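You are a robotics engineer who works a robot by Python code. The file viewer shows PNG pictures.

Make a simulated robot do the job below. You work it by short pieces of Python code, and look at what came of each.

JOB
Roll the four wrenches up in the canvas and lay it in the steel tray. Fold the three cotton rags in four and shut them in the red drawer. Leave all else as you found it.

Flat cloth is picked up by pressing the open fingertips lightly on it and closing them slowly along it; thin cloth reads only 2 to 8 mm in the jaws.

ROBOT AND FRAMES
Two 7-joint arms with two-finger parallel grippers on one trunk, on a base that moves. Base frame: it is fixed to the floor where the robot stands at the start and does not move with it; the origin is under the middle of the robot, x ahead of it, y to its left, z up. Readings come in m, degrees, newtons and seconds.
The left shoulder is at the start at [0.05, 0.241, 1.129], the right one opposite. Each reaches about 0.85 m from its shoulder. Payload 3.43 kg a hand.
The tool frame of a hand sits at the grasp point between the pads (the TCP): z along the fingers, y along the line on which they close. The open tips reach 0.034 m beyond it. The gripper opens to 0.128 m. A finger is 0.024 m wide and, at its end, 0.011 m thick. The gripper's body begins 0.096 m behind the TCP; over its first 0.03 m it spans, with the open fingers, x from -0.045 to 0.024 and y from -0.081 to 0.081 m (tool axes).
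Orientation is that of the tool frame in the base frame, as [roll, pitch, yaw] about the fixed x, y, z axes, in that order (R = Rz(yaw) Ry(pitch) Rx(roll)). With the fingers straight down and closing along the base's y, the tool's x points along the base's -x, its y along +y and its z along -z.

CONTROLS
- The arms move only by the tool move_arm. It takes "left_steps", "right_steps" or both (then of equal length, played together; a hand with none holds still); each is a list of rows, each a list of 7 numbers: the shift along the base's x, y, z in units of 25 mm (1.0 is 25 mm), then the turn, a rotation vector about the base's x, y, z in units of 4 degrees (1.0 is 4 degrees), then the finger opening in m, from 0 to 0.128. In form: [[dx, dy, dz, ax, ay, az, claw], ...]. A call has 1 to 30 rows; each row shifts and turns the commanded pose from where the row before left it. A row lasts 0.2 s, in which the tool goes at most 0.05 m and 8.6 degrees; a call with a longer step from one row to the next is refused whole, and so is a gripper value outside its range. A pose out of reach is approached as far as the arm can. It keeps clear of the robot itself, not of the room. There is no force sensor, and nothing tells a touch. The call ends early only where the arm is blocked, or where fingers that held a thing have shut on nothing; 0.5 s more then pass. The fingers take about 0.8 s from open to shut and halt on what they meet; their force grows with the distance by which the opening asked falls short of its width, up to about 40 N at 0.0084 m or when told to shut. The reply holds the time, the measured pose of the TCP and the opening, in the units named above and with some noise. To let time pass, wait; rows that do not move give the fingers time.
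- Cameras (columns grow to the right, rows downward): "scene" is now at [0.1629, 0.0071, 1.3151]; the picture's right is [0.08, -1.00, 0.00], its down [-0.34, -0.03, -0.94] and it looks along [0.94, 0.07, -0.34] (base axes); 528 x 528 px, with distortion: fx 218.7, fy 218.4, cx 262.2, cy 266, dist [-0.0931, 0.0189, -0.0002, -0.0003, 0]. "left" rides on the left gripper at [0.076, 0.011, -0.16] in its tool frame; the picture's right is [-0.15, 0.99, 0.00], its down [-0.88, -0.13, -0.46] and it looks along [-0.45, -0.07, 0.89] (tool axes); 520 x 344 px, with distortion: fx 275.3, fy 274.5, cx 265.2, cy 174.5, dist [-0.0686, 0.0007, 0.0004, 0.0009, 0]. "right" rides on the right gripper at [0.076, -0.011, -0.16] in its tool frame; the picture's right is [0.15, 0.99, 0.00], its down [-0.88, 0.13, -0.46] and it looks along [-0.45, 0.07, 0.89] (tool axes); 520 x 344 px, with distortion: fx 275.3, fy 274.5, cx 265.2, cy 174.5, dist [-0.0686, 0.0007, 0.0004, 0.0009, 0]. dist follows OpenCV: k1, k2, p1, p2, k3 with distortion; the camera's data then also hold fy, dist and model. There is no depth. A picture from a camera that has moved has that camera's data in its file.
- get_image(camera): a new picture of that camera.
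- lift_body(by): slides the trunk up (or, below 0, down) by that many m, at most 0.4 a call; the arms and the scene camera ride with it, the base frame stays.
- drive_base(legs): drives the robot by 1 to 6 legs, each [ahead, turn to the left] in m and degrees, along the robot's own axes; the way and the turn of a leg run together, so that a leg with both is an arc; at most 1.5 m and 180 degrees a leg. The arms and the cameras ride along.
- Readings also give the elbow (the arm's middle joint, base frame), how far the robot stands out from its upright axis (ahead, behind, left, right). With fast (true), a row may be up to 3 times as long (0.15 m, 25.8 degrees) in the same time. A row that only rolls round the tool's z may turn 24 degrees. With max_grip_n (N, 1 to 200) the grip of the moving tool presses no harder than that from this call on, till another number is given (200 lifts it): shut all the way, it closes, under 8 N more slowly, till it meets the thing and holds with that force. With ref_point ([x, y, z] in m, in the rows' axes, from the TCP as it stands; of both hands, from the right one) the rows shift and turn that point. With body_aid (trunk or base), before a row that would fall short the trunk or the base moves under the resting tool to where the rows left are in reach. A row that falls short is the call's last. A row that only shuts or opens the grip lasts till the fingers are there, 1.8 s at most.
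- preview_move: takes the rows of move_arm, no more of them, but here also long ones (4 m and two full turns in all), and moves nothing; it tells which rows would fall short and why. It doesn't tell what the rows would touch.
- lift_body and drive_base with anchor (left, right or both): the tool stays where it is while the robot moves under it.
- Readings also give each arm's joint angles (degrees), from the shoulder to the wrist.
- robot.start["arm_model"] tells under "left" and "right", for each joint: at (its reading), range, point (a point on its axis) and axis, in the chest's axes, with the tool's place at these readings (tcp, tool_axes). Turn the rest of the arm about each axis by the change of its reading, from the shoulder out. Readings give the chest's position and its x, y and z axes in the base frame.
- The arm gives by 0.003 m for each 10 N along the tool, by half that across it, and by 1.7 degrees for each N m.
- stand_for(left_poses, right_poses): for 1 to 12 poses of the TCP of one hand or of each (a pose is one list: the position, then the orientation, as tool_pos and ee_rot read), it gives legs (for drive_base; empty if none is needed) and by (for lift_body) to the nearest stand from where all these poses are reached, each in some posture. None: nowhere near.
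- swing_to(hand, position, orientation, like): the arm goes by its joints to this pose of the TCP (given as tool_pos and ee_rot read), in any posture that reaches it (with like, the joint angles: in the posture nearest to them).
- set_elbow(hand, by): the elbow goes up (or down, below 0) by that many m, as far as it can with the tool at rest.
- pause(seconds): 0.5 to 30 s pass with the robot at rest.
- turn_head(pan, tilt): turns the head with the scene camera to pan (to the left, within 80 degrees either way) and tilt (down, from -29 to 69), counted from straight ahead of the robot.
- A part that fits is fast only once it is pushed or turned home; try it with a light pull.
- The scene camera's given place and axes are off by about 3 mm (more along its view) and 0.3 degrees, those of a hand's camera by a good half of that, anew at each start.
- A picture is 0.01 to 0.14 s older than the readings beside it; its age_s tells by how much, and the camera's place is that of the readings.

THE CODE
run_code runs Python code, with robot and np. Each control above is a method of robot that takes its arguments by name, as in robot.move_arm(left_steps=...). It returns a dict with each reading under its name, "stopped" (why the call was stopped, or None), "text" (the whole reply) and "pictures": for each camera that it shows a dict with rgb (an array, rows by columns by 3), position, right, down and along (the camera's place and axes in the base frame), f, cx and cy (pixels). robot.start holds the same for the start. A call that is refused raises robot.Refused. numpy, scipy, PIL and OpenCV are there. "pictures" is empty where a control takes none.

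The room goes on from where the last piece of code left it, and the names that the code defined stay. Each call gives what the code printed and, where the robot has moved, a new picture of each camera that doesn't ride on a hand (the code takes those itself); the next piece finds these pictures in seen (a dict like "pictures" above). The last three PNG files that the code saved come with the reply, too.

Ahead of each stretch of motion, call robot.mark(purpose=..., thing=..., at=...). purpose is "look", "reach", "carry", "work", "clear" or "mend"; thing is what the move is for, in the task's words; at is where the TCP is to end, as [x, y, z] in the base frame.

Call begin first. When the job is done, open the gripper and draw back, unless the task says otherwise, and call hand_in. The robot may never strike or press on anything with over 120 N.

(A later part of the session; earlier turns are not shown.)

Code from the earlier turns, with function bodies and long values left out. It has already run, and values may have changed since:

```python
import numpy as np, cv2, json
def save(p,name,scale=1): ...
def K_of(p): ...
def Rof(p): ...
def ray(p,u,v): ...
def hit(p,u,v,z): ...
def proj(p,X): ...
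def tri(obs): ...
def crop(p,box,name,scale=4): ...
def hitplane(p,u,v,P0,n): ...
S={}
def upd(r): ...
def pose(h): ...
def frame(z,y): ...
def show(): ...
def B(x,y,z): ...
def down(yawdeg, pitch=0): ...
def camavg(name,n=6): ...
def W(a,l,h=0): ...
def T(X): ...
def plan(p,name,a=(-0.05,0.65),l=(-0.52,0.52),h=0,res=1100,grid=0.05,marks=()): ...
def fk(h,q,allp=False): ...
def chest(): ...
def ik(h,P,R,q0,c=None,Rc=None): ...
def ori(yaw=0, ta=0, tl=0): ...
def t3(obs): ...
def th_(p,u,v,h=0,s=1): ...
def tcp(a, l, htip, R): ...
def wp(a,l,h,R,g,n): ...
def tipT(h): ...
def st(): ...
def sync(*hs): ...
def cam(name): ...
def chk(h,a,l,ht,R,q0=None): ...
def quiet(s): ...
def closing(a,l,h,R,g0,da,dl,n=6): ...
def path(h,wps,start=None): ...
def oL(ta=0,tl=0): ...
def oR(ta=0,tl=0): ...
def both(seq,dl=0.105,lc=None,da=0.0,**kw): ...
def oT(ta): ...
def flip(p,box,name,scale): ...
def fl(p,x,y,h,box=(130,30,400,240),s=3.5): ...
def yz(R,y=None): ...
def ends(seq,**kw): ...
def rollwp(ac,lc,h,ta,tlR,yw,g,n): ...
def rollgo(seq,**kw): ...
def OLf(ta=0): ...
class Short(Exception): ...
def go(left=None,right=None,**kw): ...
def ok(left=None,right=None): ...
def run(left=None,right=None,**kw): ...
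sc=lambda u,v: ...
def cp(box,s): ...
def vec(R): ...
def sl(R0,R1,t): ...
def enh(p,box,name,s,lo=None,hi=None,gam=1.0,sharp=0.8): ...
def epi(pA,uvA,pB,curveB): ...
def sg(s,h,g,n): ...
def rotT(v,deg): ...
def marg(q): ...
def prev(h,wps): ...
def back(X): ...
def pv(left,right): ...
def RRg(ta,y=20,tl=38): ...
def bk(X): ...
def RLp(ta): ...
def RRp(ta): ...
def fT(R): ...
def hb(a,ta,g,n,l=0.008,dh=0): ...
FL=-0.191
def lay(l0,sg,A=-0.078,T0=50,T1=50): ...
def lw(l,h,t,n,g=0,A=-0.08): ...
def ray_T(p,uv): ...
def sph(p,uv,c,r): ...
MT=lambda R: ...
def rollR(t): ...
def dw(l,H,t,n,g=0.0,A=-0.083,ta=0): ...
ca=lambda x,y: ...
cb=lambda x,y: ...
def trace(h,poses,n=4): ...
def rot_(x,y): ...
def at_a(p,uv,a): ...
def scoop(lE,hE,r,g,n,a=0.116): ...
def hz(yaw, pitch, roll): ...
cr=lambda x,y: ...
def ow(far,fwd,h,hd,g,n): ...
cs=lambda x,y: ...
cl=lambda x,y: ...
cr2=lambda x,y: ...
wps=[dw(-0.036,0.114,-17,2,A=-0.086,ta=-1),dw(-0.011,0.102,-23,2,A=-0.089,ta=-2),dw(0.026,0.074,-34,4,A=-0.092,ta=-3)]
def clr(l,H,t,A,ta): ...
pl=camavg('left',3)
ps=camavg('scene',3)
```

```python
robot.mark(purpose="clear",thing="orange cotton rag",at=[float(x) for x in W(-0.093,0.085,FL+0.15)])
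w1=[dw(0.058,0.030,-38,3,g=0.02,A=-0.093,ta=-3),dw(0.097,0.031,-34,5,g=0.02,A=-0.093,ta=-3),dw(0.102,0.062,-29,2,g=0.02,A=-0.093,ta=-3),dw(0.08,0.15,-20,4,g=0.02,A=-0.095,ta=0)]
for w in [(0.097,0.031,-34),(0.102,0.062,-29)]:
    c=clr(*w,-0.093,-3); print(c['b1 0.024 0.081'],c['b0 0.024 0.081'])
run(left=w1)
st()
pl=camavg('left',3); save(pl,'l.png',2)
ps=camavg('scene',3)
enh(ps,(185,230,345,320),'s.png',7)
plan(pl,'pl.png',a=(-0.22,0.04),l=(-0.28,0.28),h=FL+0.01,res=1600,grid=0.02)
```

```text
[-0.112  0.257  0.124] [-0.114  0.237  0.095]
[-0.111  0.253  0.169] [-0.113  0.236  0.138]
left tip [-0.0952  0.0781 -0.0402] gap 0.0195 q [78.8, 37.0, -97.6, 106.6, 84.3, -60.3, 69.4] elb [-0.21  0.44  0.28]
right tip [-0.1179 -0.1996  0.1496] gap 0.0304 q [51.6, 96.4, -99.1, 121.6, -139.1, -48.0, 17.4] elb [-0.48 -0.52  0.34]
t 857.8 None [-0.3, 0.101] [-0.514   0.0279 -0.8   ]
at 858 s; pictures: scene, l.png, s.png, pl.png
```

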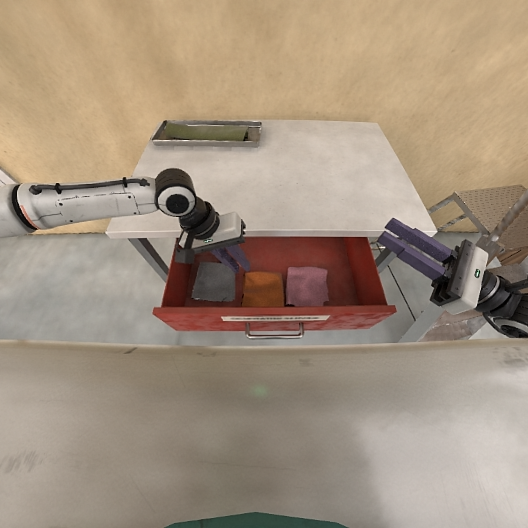

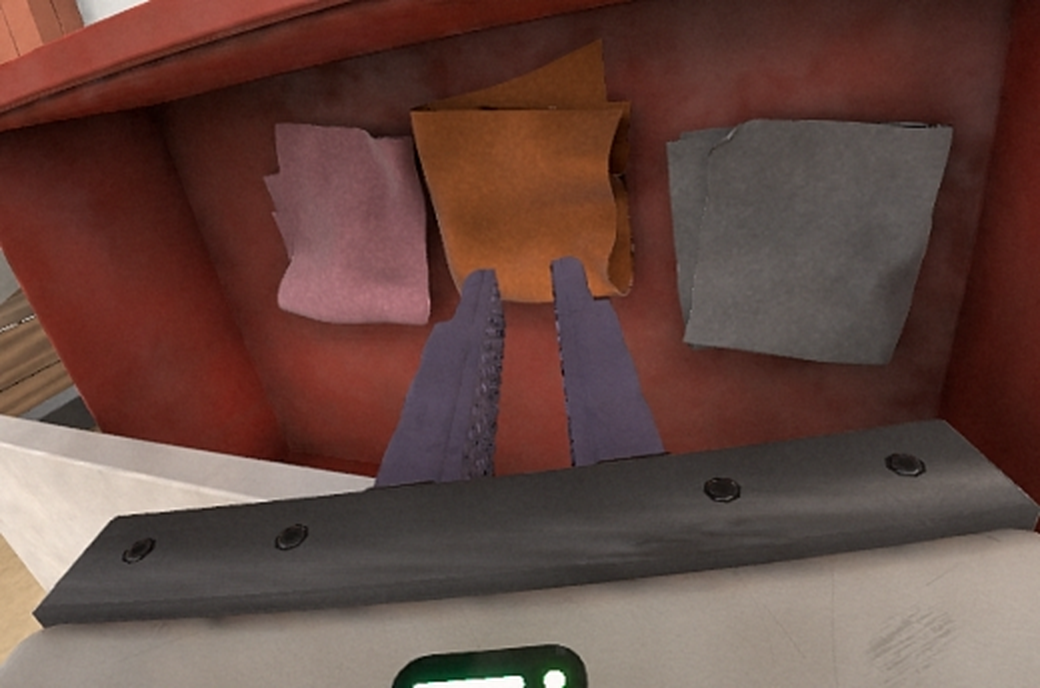

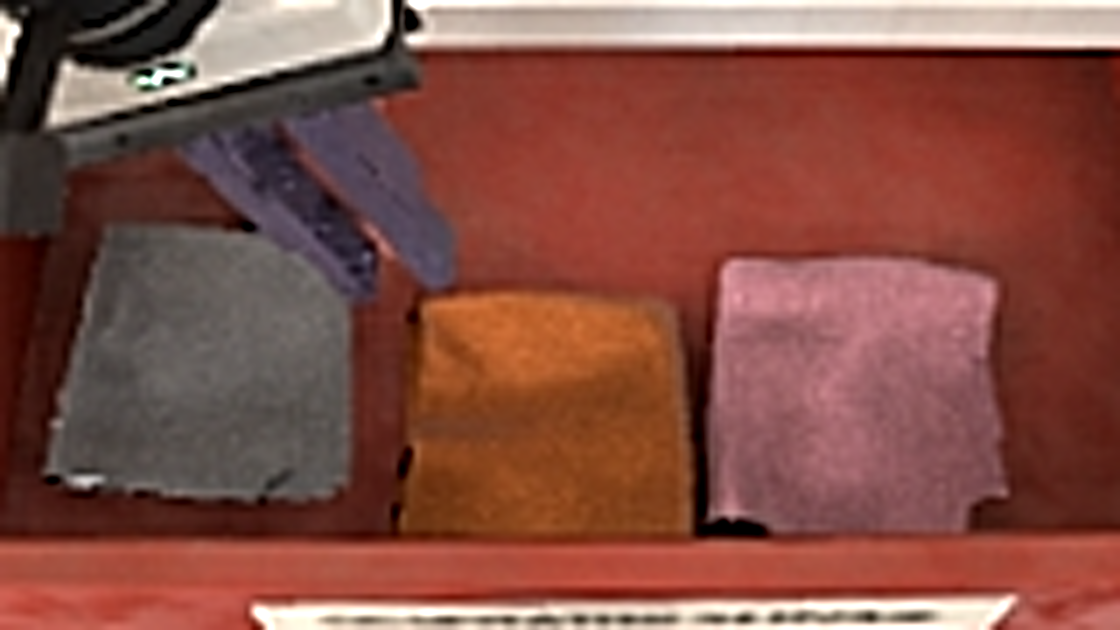

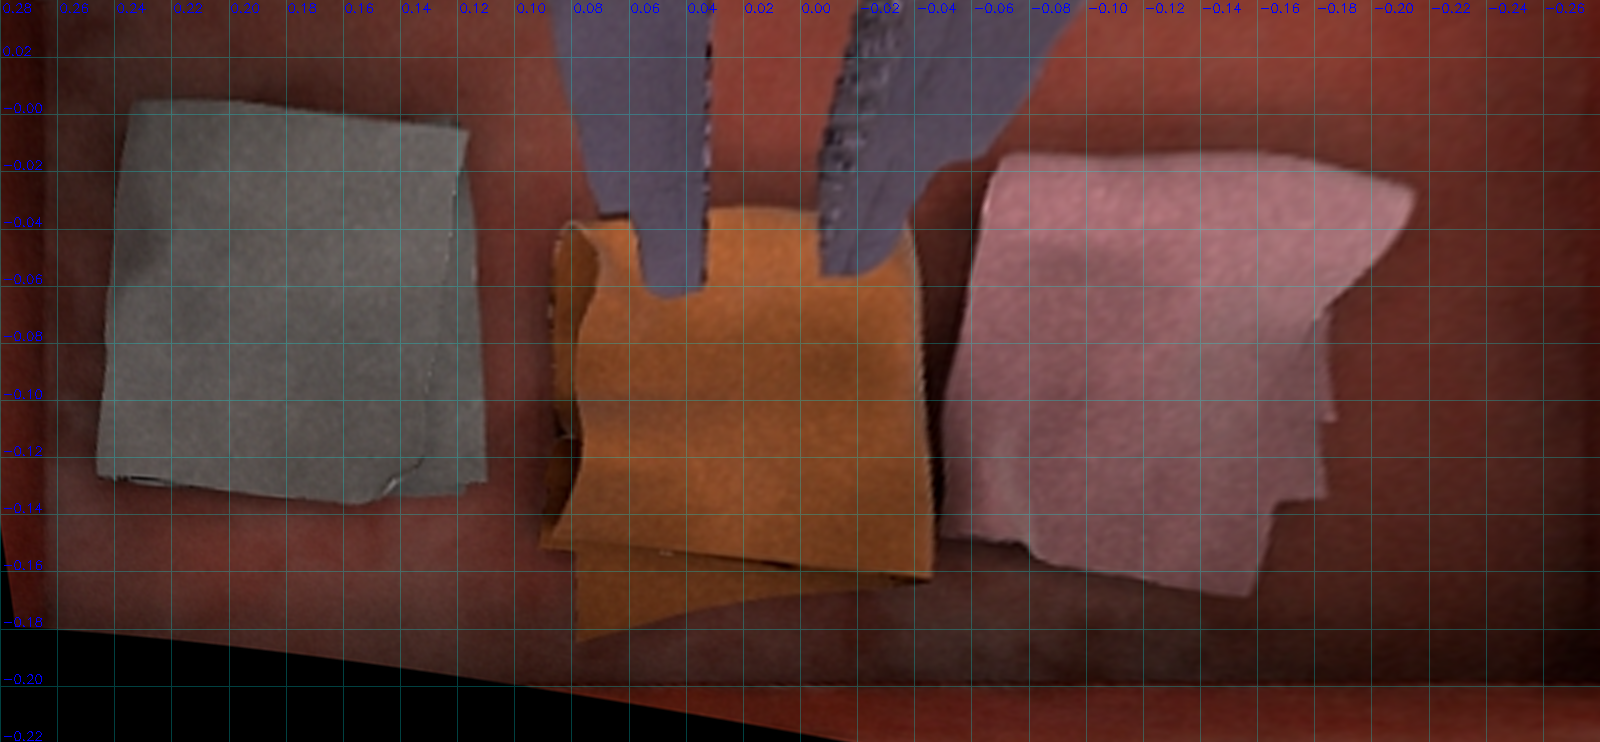

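```python
def pushpath(l,yaw,ta0,tl,h=-0.07,ta1=35):
    return [wp(-0.13,0.075,0.005,ori(yaw*0.3,ta0*0.3,(tl-20)/2),0.0,3),
            wp(-0.245,l,0.0,ori(yaw,ta0,tl),0.0,5),
            wp(-0.248,l,h,ori(yaw,ta0,tl),0.0,3),
            wp(-0.13,l,h,ori(yaw,(ta0+ta1)/2,tl),0.0,6),
            wp(-0.01,l,h,ori(yaw,ta1,tl),0.0,6)]
for l in (0.03,0.1):
  for yaw in (0,-30,30):
    for ta0 in (8,18):
        print(l,yaw,ta0,prev('left',pushpath(l,yaw,ta0,-25)))
print(vec(oL(20,-30)), vec(ori(0,20,-30)), vec(ori(30,20,-30)))
```

```text
0.03 0 8 ok
0.03 0 18 left hand would fall short: row 8, 9, 10, 11 (row 8: the arm would meet the robot's body; short by 0.023 m and 2.0 degrees; another posture of the arm reaches the last pose; with body_aid the robot looks for a place from which the
0.03 -30 8 ok
0.03 -30 18 left hand would fall short: row 8 (row 8: joint 4 at its end (1 is at the shoulder); short by 0.018 m and 4.0 degrees; another posture of the arm reaches the last pose; with body_aid the robot looks for a place from which the rows
0.03 30 8 ok
0.03 30 18 left hand would fall short: row 8, 9, 10, 11 (row 8: the arm would meet the robot's body; short by 0.021 m and 3.0 degrees; another posture of the arm reaches the last pose; with body_aid the robot looks for a place from which the
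0.1 0 8 left hand would fall short: row 8 (row 8: joint 4 at its end (1 is at the shoulder); short by 0.016 m and 1.0 degrees; another posture of the arm reaches the last pose; with body_aid the robot looks for a place from which the rows
0.1 0 18 left hand would fall short: row 7, 8 (row 7: joint 4 at its end (1 is at the shoulder); short by 0.018 m and 2.0 degrees; another posture of the arm reaches the last pose; with body_aid the robot looks for a place from which the r
0.1 -30 8 left hand would fall short: row 8 (row 8: joint 4 at its end (1 is at the shoulder); short by 0.017 m and 3.0 degrees; another posture of the arm reaches the last pose; with body_aid the robot looks for a place from which the rows
0.1 -30 18 left hand would fall short: row 7, 8 (row 7: joint 4 at its end (1 is at the shoulder); short by 0.018 m and 4.0 degrees; another posture of the arm reaches the last pose; with body_aid the robot looks for a place from which the r
0.1 30 8 left hand would fall short: row 8 (row 8: joint 4 at its end (1 is at the shoulder); short by 0.016 m and 2.0 degrees; another posture of the arm reaches the last pose; with body_aid the robot looks for a place from which the rows
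0.1 30 18 left hand would fall short: row 7, 8 (row 7: joint 4 at its end (1 is at the shoulder); short by 0.018 m and 3.0 degrees; another posture of the arm reaches the last pose; with body_aid the robot looks for a place from which the r
[array([ 0.17,  0.87, -0.47]), array([0.94, 0.  , 0.34]), array([ 0.3 , -0.5 , -0.81])] [array([-0.94,  0.  , -0.34]), array([ 0.17,  0.87, -0.47]), array([ 0.3 , -0.5 , -0.81])] [array([-0.9 , -0.43, -0.06]), array([-0.32,  0.75, -0.58]), array([ 0.3 , -0.5 , -0.81])]
at 858 s; pictures: scene
```

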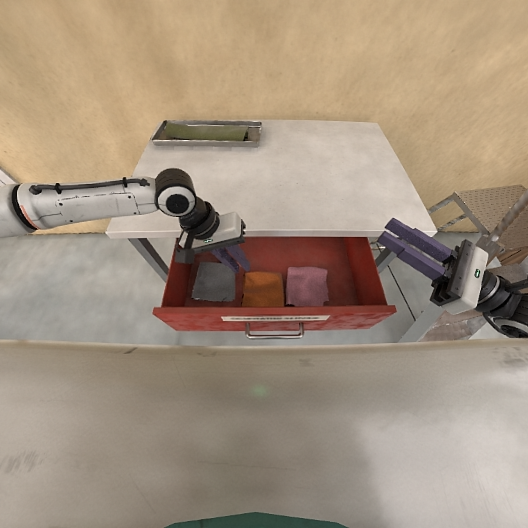

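```python
enh(pl,(0,0,260,90),'l.png',5)
enh(ps,(140,290,410,350),'s.png',6)
for yaw in (0,-20,20):
    for l in (0.0,0.02):
        res=[]
        for ta0 in (10,13,16):
            w=pushpath(l,yaw,ta0,-22); res.append(prev('left',w)[:2])
        print(yaw,l,res)
print({k:v for k,v in S.items() if 'stand' in k or 'out' in k or 'chest' in k} if isinstance(S,dict) else '')
```

```text
0 0.0 ['le', 'le', 'le']
0 0.02 ['le', 'le', 'le']
-20 0.0 ['ok', 'le', 'le']
-20 0.02 ['ok', 'le', 'le']
20 0.0 ['le', 'le', 'le']
20 0.02 ['le', 'le', 'le']
{'stands out': [0.46, 0.28, 0.47, 0.61], 'chest position': [1.6459, 0.3403, 1.1286], 'chest axes': [[-0.9993, -0.0382, 0.0], [0.0382, -0.9993, -0.0001], [0.0, -0.0001, 1.0]], "right joints allow a turn about the tool's z of": [150.0, -190.0], "left joints allow a turn about the tool's z of": [240.0, -100.0], 'left hand out of reach, approached as far as the arm can': "row 6 (row 6: the arm would meet the robot's body; short by 0.005 m and 0.0 degrees)"}
at 858 s; pictures: scene, l.png, s.png
```

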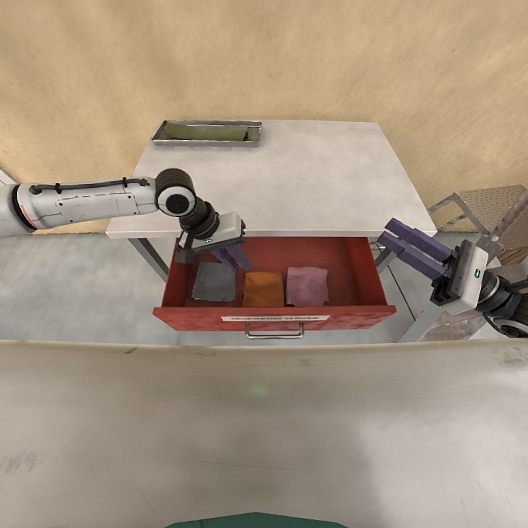

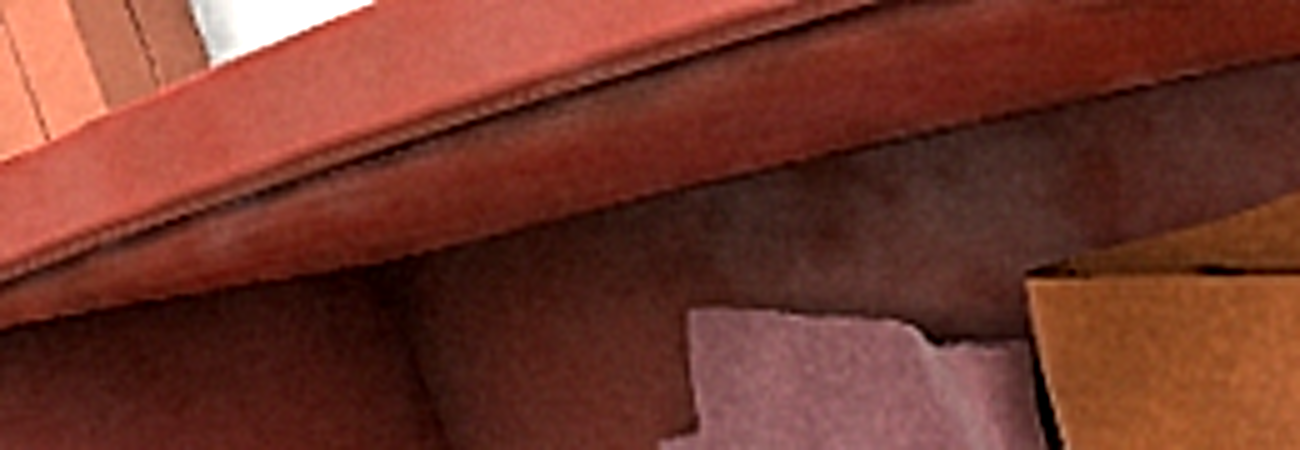

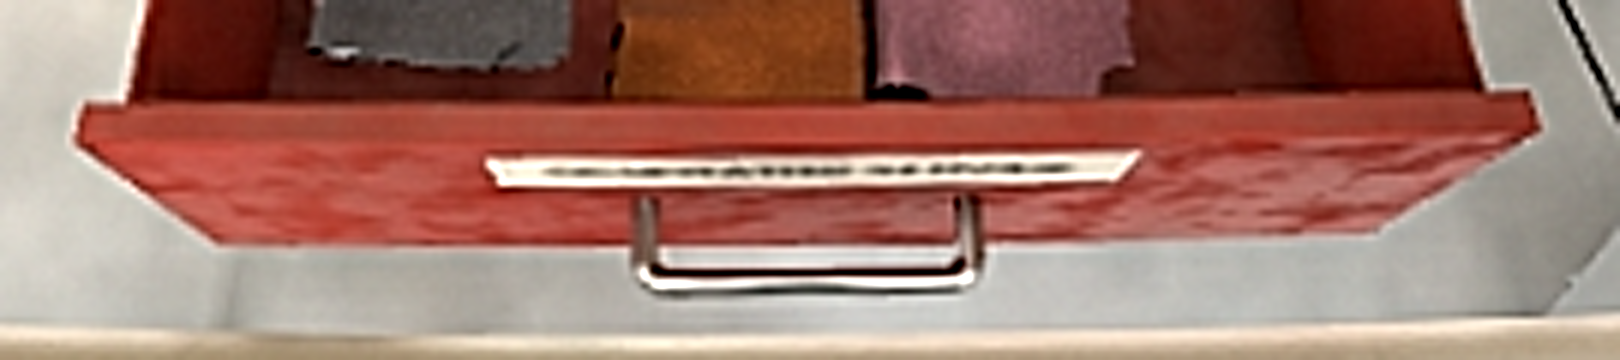

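```python
st()
pl=camavg('left',3); ps=camavg('scene',3)
print('left cam outer top edge', th_(pl,0/5,163/5,-0.032), th_(pl,210/5,68/5,-0.032), th_(pl,370/5,2/5,-0.032))
print('scene outer top corners', th_(ps,140+74/6,290+140/6,-0.032), th_(ps,140+1542/6,290+128/6,-0.032), th_(ps,140+810/6,290+140/6,-0.032))
print('scene inner top corners', th_(ps,140+85/6,290+103/6,-0.032), th_(ps,140+1530/6,290+92/6,-0.032))
print('handle', th_(ps,140+810/6,290+278/6,-0.112))
def pushpath(l,yaw,ta0,tl,h=-0.07,ta1=32,a0=-0.246,ht=-0.004):
    return [wp(-0.14,0.065,ht,ori(yaw*0.35,ta0*0.35,(tl-20)/2),0.0,3),
            wp(a0,l,ht,ori(yaw,ta0,tl),0.0,5),
            wp(a0,l,h,ori(yaw,ta0+1,tl),0.0,3),
            wp(-0.13,l,h,ori(yaw,(ta0+ta1)/2,tl),0.0,6),
            wp(-0.01,l,h,ori(yaw,ta1,tl),0.0,6)]
for yaw in (-20,-35):
    for l in (0.02,0.035):
        print(yaw,l,[(a0,prev('left',pushpath(l,yaw,5,-22,a0=a0))[:90]) for a0 in (-0.248,-0.262)])
```

```text
left tip [-0.0952  0.0781 -0.0402] gap 0.0195 q [78.8, 37.0, -97.6, 106.6, 84.3, -60.3, 69.4] elb [-0.21  0.44  0.28]
right tip [-0.1179 -0.1996  0.1496] gap 0.0304 q [51.6, 96.4, -99.1, 121.6, -139.1, -48.0, 17.4] elb [-0.48 -0.52  0.34]
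t 857.8 None [-0.3, 0.101] [-0.514   0.0279 -0.8   ]
left cam outer top edge [-0.2215 -0.175  -0.032 ] [-0.2218 -0.1008 -0.032 ] [-0.2219 -0.0574 -0.032 ]
scene outer top corners [-0.2202  0.2887 -0.032 ] [-0.2185 -0.2914 -0.032 ] [-0.2185  0.001  -0.032 ]
scene inner top corners [-0.2049  0.2877 -0.032 ] [-0.2034 -0.2908 -0.032 ]
handle [-0.254  -0.0021 -0.112 ]
-20 0.02 [(-0.248, 'ok'), (-0.262, 'ok')]
-20 0.035 [(-0.248, 'ok'), (-0.262, 'ok')]
-35 0.02 [(-0.248, 'ok'), (-0.262, 'ok')]
-35 0.035 [(-0.248, 'ok'), (-0.262, 'ok')]
at 858 s; pictures: scene
```

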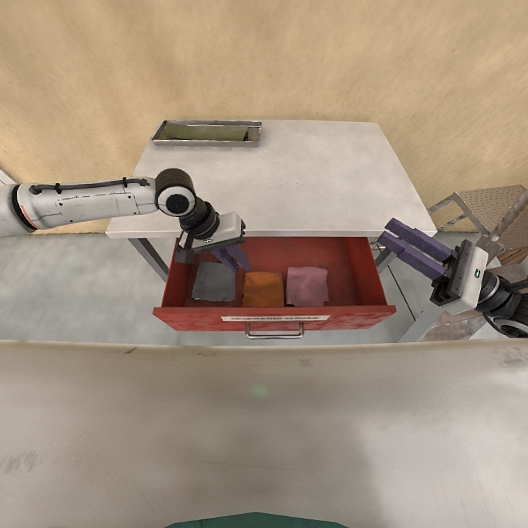

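```python
PW=pushpath(0.025,-20,5,-22,a0=-0.25,ht=0.002)
robot.mark(purpose="reach",thing="red drawer (front, to shut it)",at=[float(x) for x in tcp(-0.25,0.025,-0.07,ori(-20,6,-22))])
run(left=PW[:3])
st()
pl=camavg('left',3); save(pl,'l.png',2)
ps=camavg('scene',3); enh(ps,(140,220,410,350),'s.png',5)
```

```text
left tip [-0.2508  0.0228 -0.0703] gap 0.0 q [71.5, 29.7, -109.0, 132.9, 45.5, -62.7, 91.2] elb [-0.2   0.41  0.23]
right tip [-0.118  -0.1998  0.1497] gap 0.0304 q [51.6, 96.5, -99.0, 121.6, -139.1, -48.0, 17.4] elb [-0.48 -0.52  0.34]
t 860.3 None [-0.3, 0.101] [-0.5139  0.0279 -0.8   ]
at 860 s; pictures: scene, l.png, s.png
```

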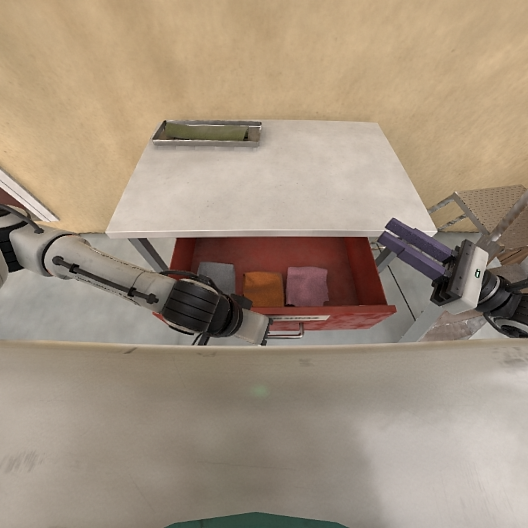

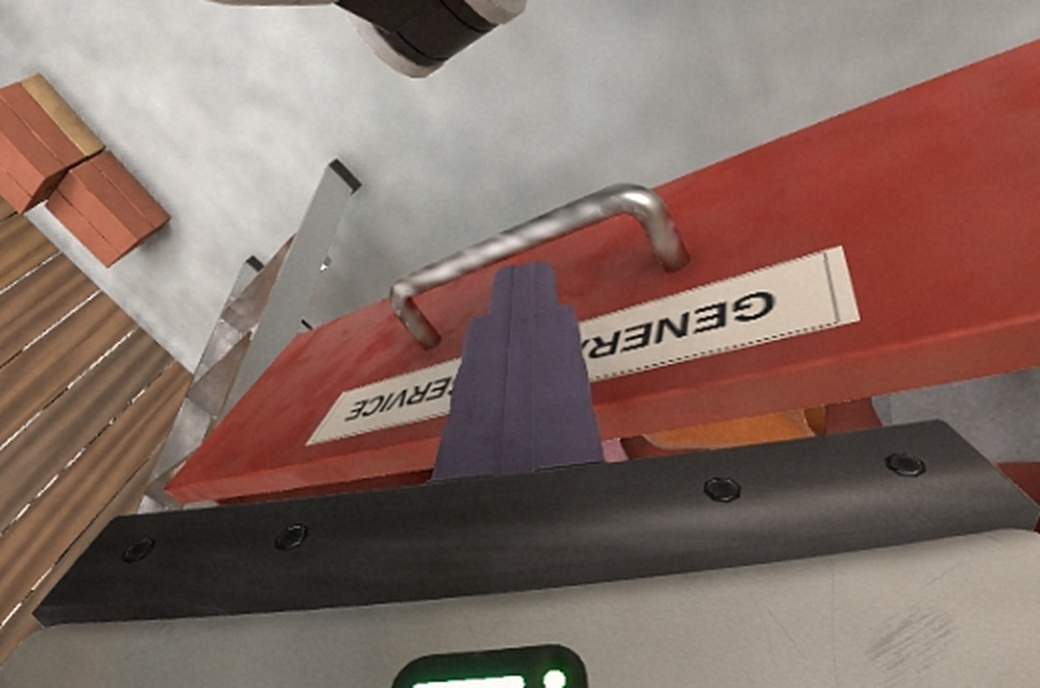

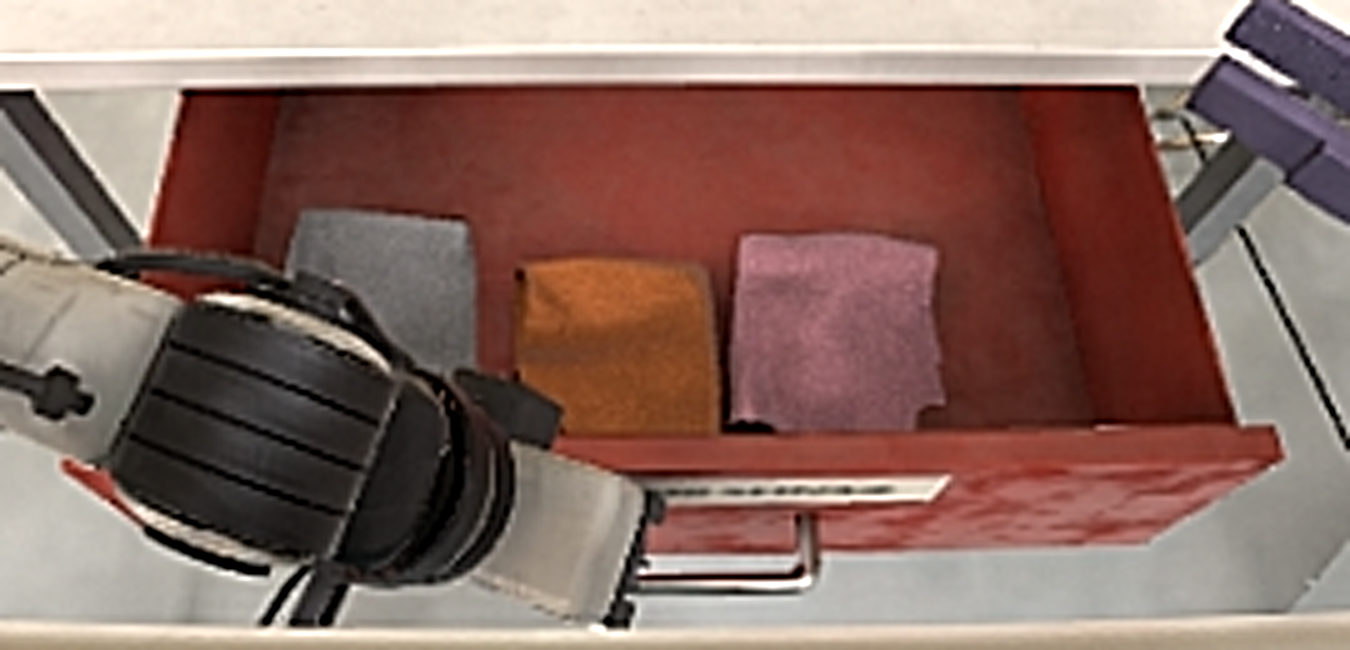

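```python
def corners(a,l,h,R):
    P=tcp(a,l,h,R); out=[]
    for z in (-0.096,-0.132):
        for x in (-0.045,0.024):
            for y in (-0.081,0.081): out.append(T(P+R.apply([x,y,z])))
    return np.round(np.array(out),3)
RE=ori(-12,35,-20)
c=corners(-0.005,0.025,-0.07,RE); print(c)
cm=corners(-0.13,0.025,-0.07,ori(-17,20,-22)); print(cm[:,2].min(), cm[:,0].max())
P2=[wp(-0.228,0.025,-0.07,ori(-20,8,-22),0.0,3),
    wp(-0.13,0.025,-0.07,ori(-17,20,-22),0.0,6),
    wp(-0.05,0.025,-0.07,ori(-13,32,-20),0.0,5),
    wp(-0.028,0.025,-0.07,RE,0.0,3)]
r=prev('left',P2+[wp(0.0,0.025,-0.07,RE,0.0,3)]); print(r)
if r=='ok' and c[:,0].max()<-0.012:
    robot.mark(purpose="work",thing="red drawer (push shut)",at=[float(x) for x in tcp(-0.012,0.025,-0.07,RE)])
    run(left=P2)
    st()
    pl=camavg('left',3); save(pl,'l.png',2)
    ps=camavg('scene',3); enh(ps,(140,200,410,330),'s.png',5)
```

```text
[[-0.07  -0.014  0.07 ]
 [-0.012  0.135  0.045]
 [-0.123 -0.     0.028]
 [-0.064  0.149  0.003]
 [-0.09  -0.001  0.098]
 [-0.031  0.147  0.073]
 [-0.142  0.012  0.055]
 [-0.083  0.161  0.03 ]]
0.014 -0.1
ok
at 860 s; pictures: scene
```

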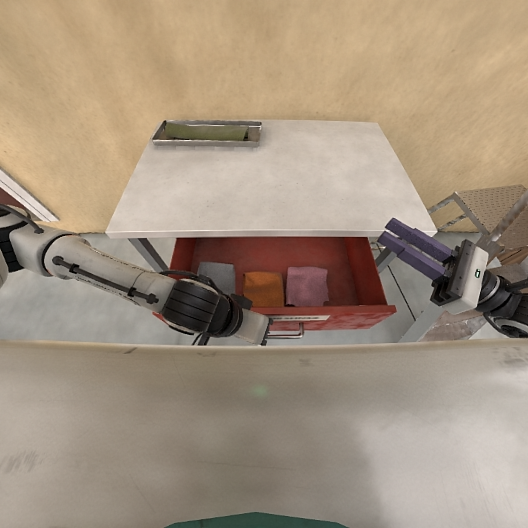

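```python
RE=ori(-4,37,-20)
c=corners(-0.005,0.025,-0.07,RE); print(c)
P2=[wp(-0.228,0.025,-0.07,ori(-20,8,-22),0.0,3),
    wp(-0.13,0.025,-0.07,ori(-14,21,-22),0.0,6),
    wp(-0.05,0.025,-0.07,ori(-6,34,-20),0.0,5),
    wp(-0.028,0.025,-0.07,RE,0.0,3)]
r=prev('left',P2+[wp(0.0,0.025,-0.07,RE,0.0,3)]); print(r)
if r=='ok' and c[:,0].max()<-0.02:
    robot.mark(purpose="work",thing="red drawer (push shut)",at=[float(x) for x in tcp(-0.012,0.025,-0.07,RE)])
    run(left=P2)
    st()
    pl=camavg('left',3); save(pl,'l.png',2)
    ps=camavg('scene',3); enh(ps,(140,200,410,330),'s.png',5)
```

```text
[[-0.064 -0.009  0.074]
 [-0.022  0.142  0.037]
 [-0.118 -0.005  0.031]
 [-0.076  0.147 -0.006]
 [-0.085  0.003  0.101]
 [-0.043  0.155  0.064]
 [-0.139  0.007  0.058]
 [-0.097  0.159  0.021]]
ok
left tip [-0.0364  0.0201 -0.0737] gap 0.0 q [68.8, 28.2, -105.3, 111.8, 22.6, -57.7, 95.8] elb [-0.2   0.4   0.22]
right tip [-0.1182 -0.2     0.1497] gap 0.0304 q [51.6, 96.4, -99.1, 121.6, -139.1, -48.0, 17.3] elb [-0.48 -0.52  0.34]
t 864.1 None [-0.3, 0.101] [-0.514   0.0279 -0.8   ]
at 864 s; pictures: scene, l.png, s.png
```

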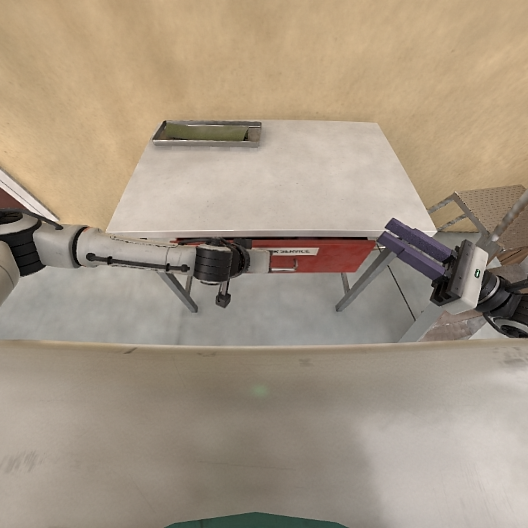

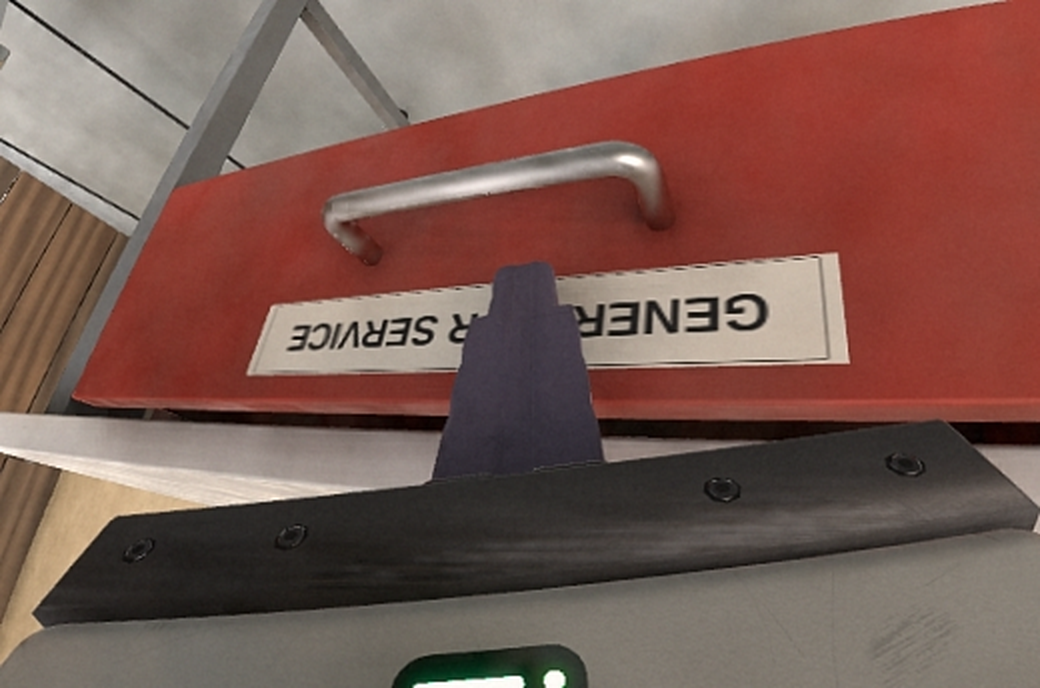

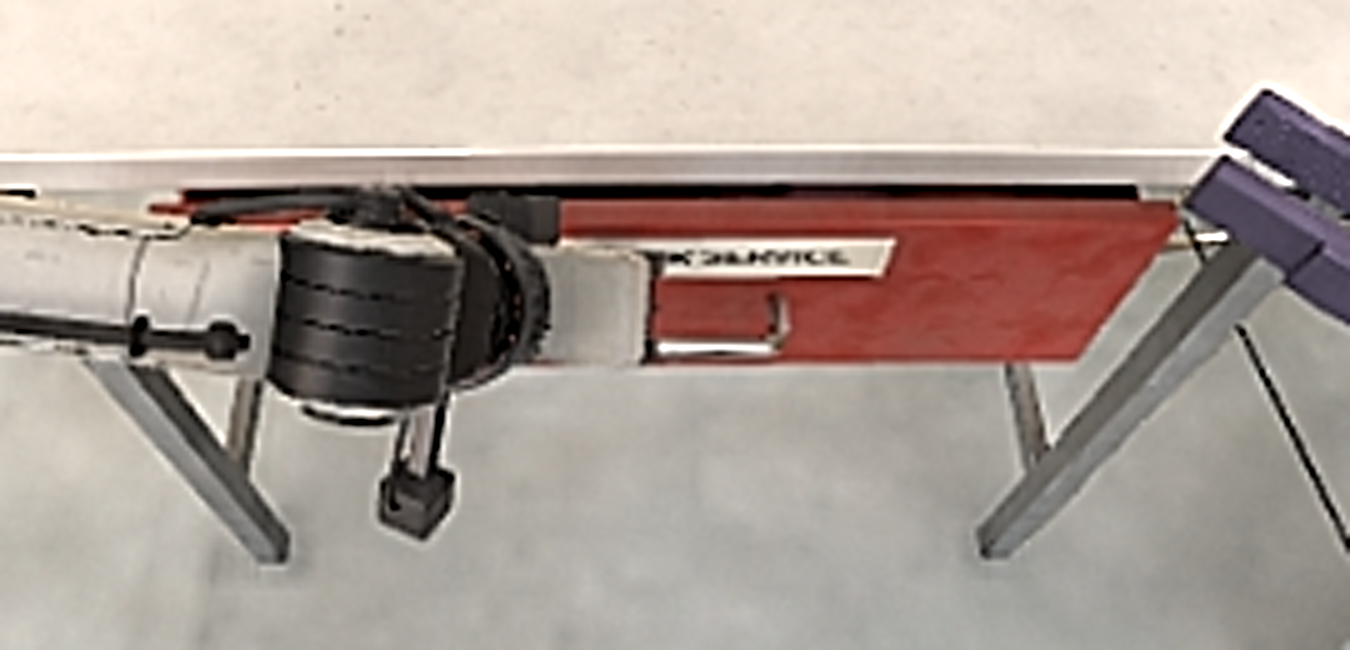

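```python
robot.mark(purpose="work",thing="red drawer (push shut)",at=[float(x) for x in tcp(-0.008,0.025,-0.07,RE)])
last=tipT('left')[0]; lastc=-0.028
for ac,n in [(-0.004,4),(0.000,1),(0.004,1),(0.008,1),(0.012,1)]:
    go(left=[wp(ac,0.025,-0.07,RE,0.0,n)])
    t=tipT('left'); adv=t[0]-last
    print(ac,np.round(t,4),'adv',round(adv,4),'lag',round(ac-t[0],4))
    if adv<0.45*(ac-lastc) or ac-t[0]>0.0125: break
    last=t[0]; lastc=ac
st()
pl=camavg('left',3); save(pl,'l.png',2)
ps=camavg('scene',3); enh(ps,(140,200,410,330),'s.png',5)
```

```text
-0.004 [-0.0122  0.0201 -0.0737] adv 0.0242 lag 0.0082
0.0 [-0.0089  0.0201 -0.0737] adv 0.0033 lag 0.0089
0.004 [-0.0089  0.0201 -0.0737] adv 0.0001 lag 0.0129
left tip [-0.0089  0.0201 -0.0737] gap 0.0 q [69.7, 27.3, -104.2, 106.5, 26.3, -53.8, 92.4] elb [-0.19  0.4   0.23]
right tip [-0.1188 -0.1998  0.1501] gap 0.0304 q [51.6, 96.4, -99.1, 121.5, -139.1, -48.1, 17.3] elb [-0.48 -0.52  0.34]
t 865.9 None [-0.3, 0.101] [-0.5141  0.0279 -0.8   ]
at 866 s; pictures: scene, l.png, s.png
```

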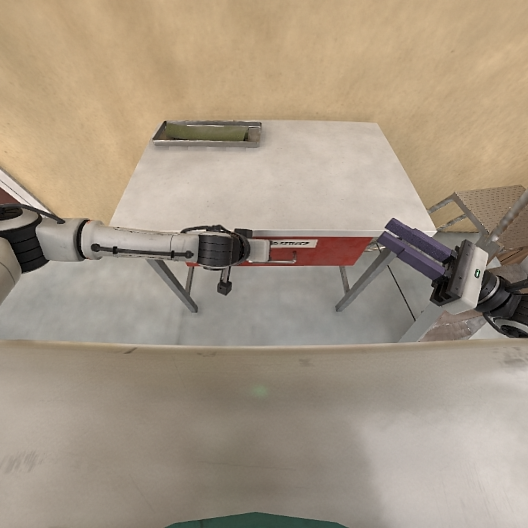

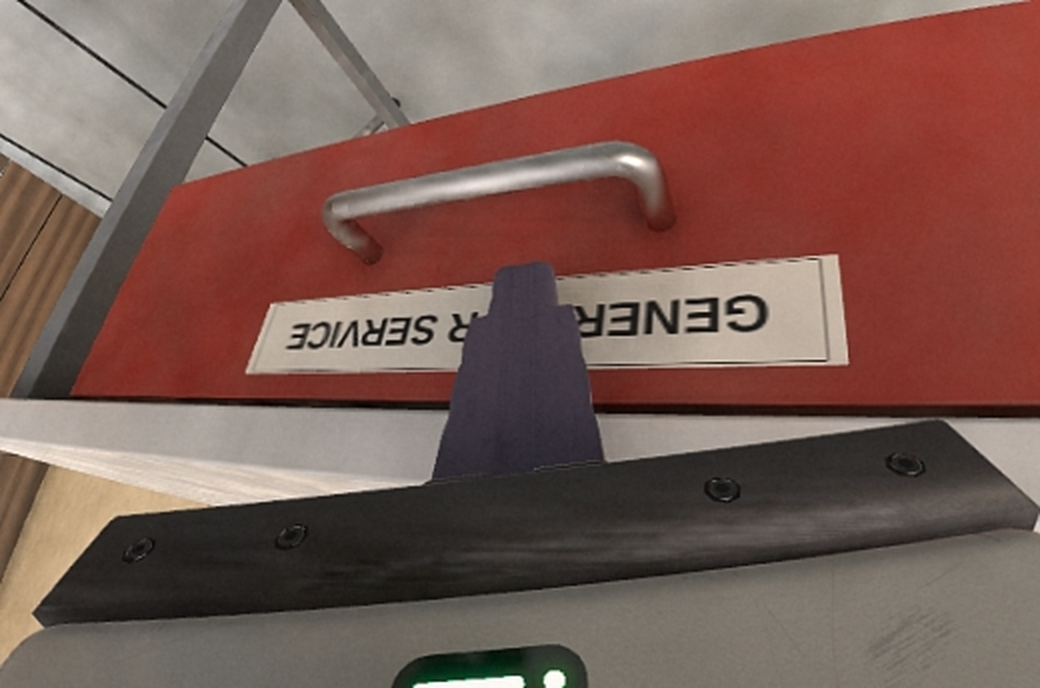

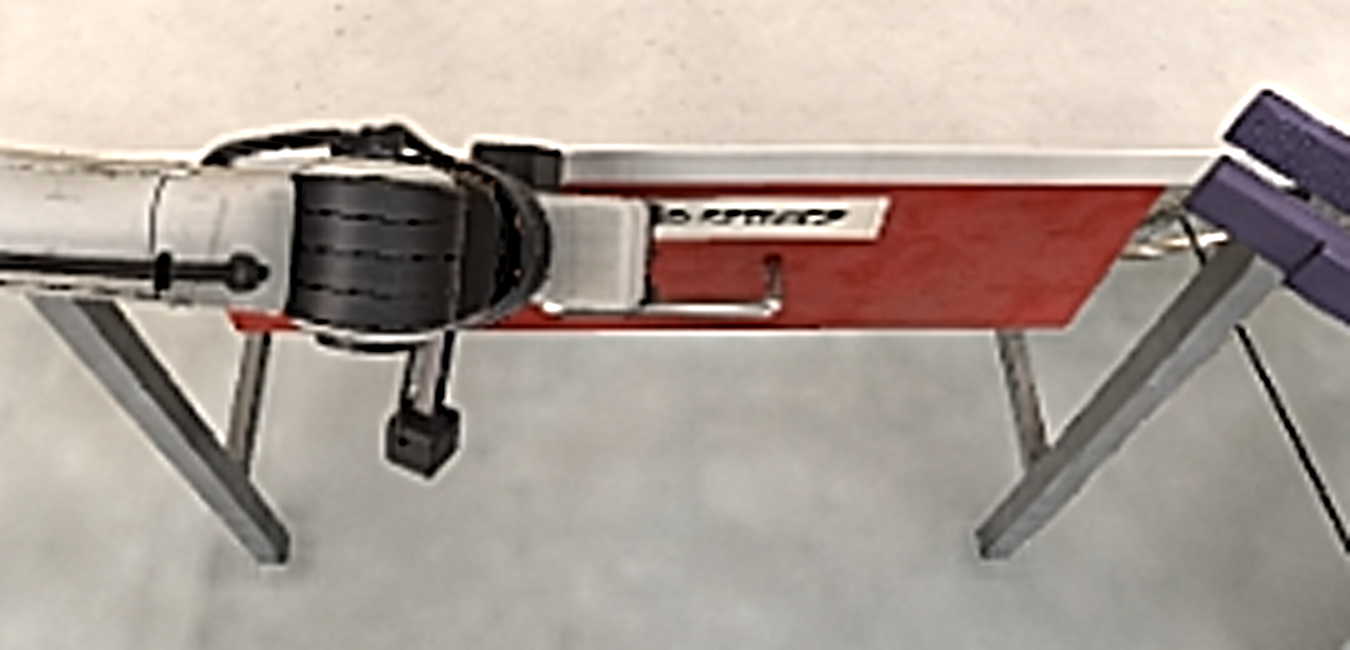

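```python
WB=[wp(-0.045,0.025,-0.066,RE,0.0,2),wp(-0.135,0.05,0.0,ori(-4,20,-20),0.08,5)]
r=prev('left',WB); print(r)
if r=='ok':
    robot.mark(purpose="clear",thing="red drawer",at=[float(x) for x in tcp(-0.135,0.05,0.0,ori(-4,20,-20))])
    run(left=WB)
    st()
    pl=camavg('left',3); save(pl,'l.png',2)
    pr=camavg('right',3); save(pr,'r.png',2)
    ps=camavg('scene',4); enh(ps,(100,100,440,330),'s.png',4)
```

```text
ok
left tip [-0.1353  0.0482  0.0008] gap 0.0803 q [78.3, 36.0, -98.5, 131.4, 50.0, -68.0, 95.0] elb [-0.2   0.44  0.27]
right tip [-0.1179 -0.1996  0.1495] gap 0.0304 q [51.6, 96.3, -99.1, 121.5, -139.0, -48.1, 17.3] elb [-0.48 -0.52  0.34]
t 867.8 None [-0.3, 0.101] [-0.514   0.0279 -0.8   ]
at 868 s; pictures: scene, l.png, r.png, s.png
```

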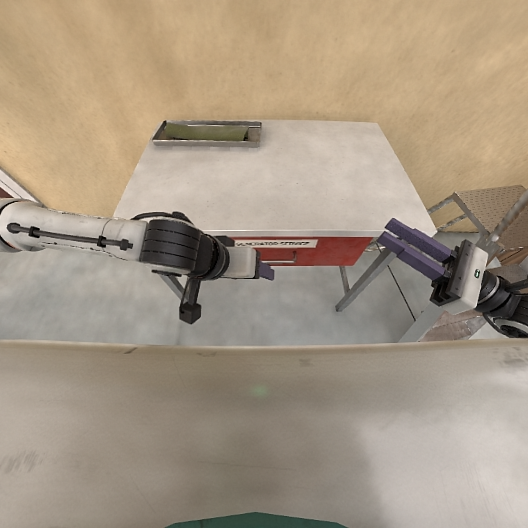

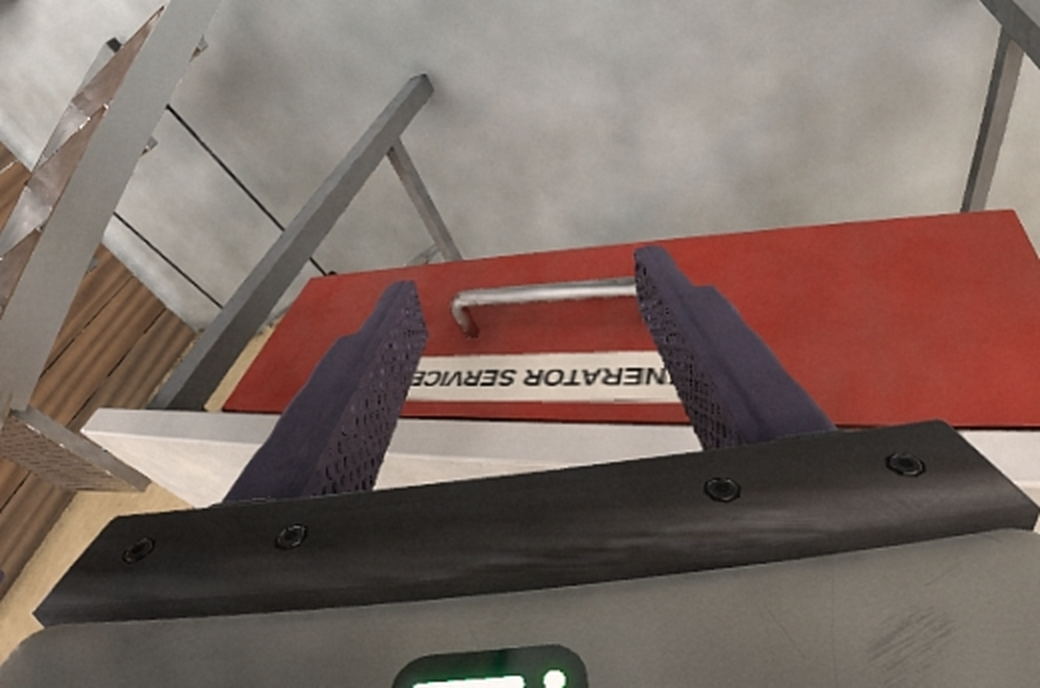

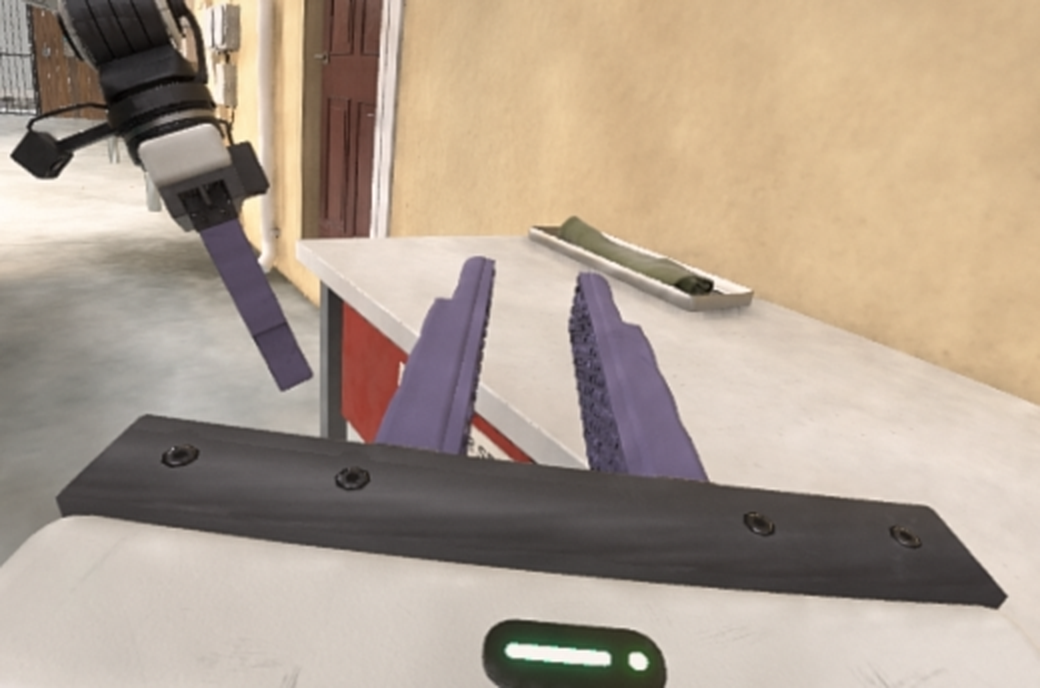

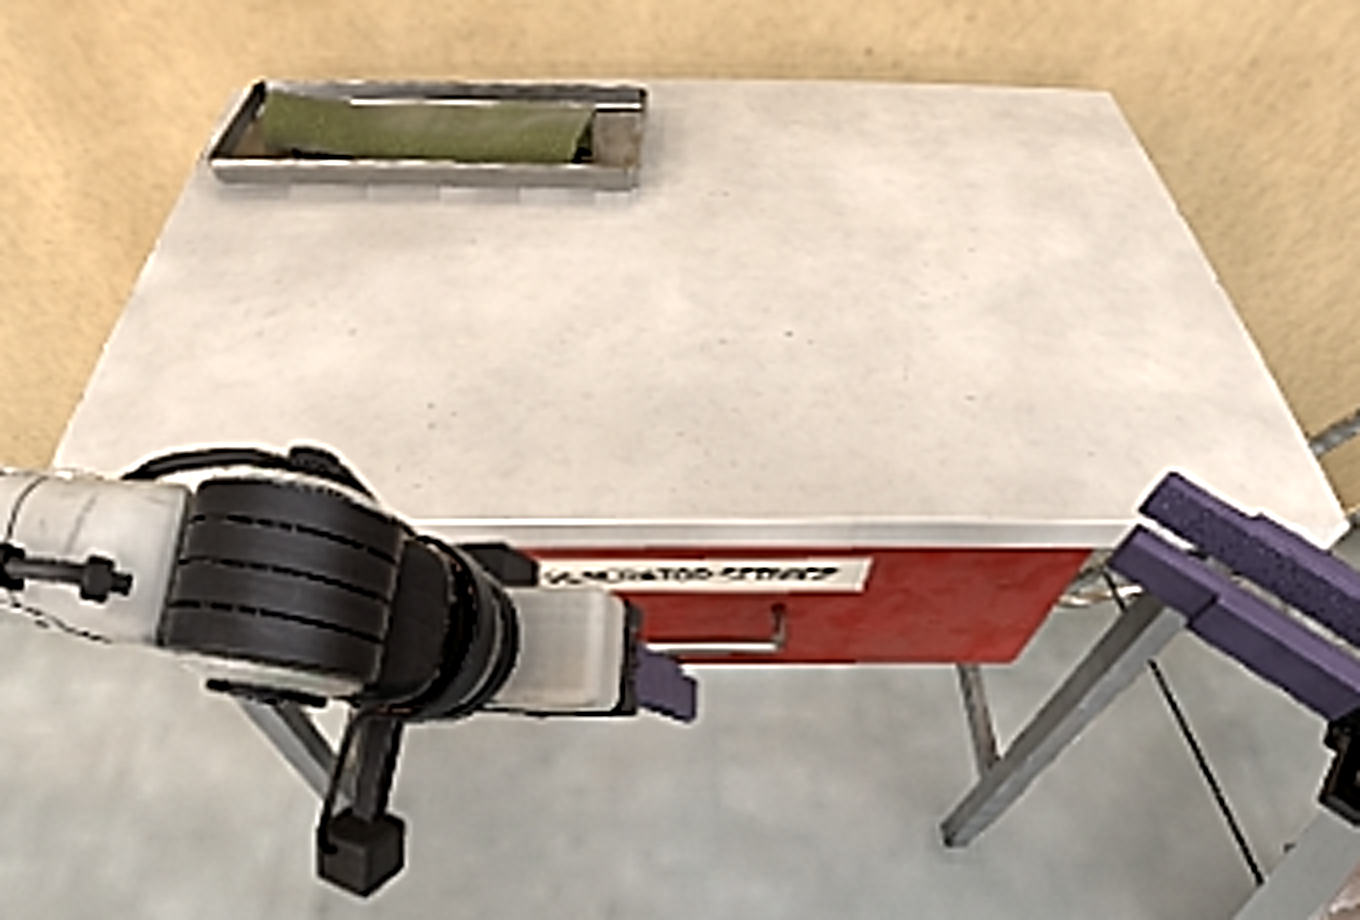

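```python
print('bar (left cam)',th_(pl,560,292,-0.112,2),' (scene)',th_(ps,100+720/4,100+647/4,-0.112))
print('panel top edge (left cam)',th_(pl,600,418,-0.032,2),th_(pl,1000,425,-0.032,2))
pr=camavg('right',6); enh(pr,(255,98,385,165),'r.png',9)
ps=camavg('scene',6); enh(ps,(145,112,272,155),'s.png',10)
```

```text
bar (left cam) [-0.0332  0.0038 -0.112 ]  (scene) [-0.0312 -0.0241 -0.112 ]
panel top edge (left cam) [-0.0046  0.0381 -0.032 ] [-0.0046  0.2341 -0.032 ]
at 868 s; pictures: r.png, s.png
```

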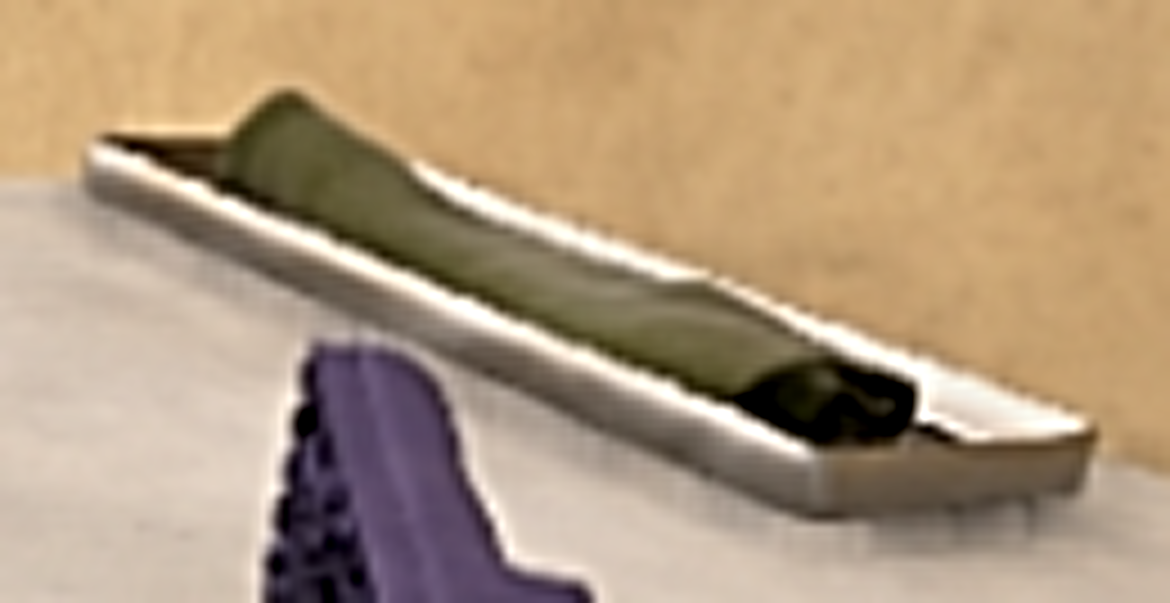

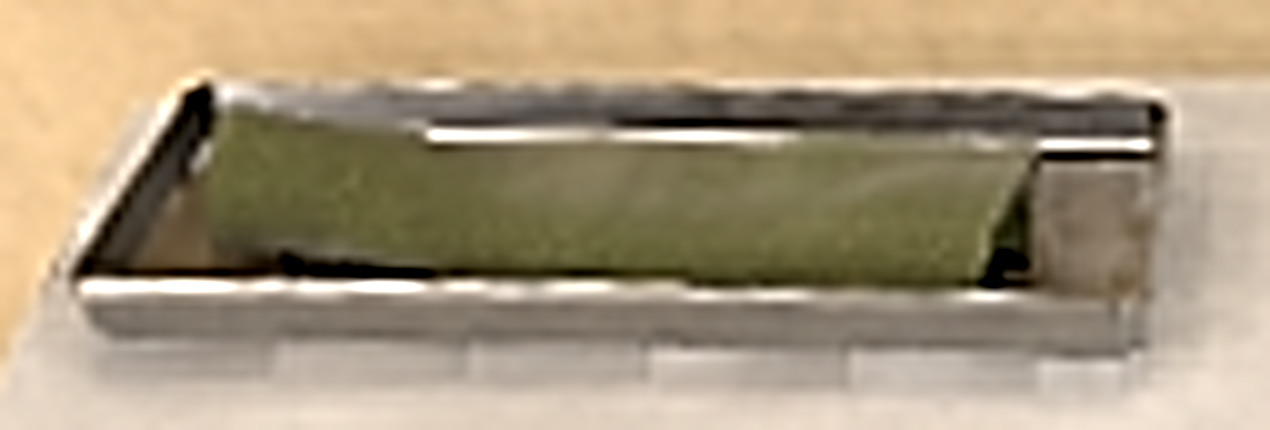

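Request:
hand_in()

```text
Handed in.
```

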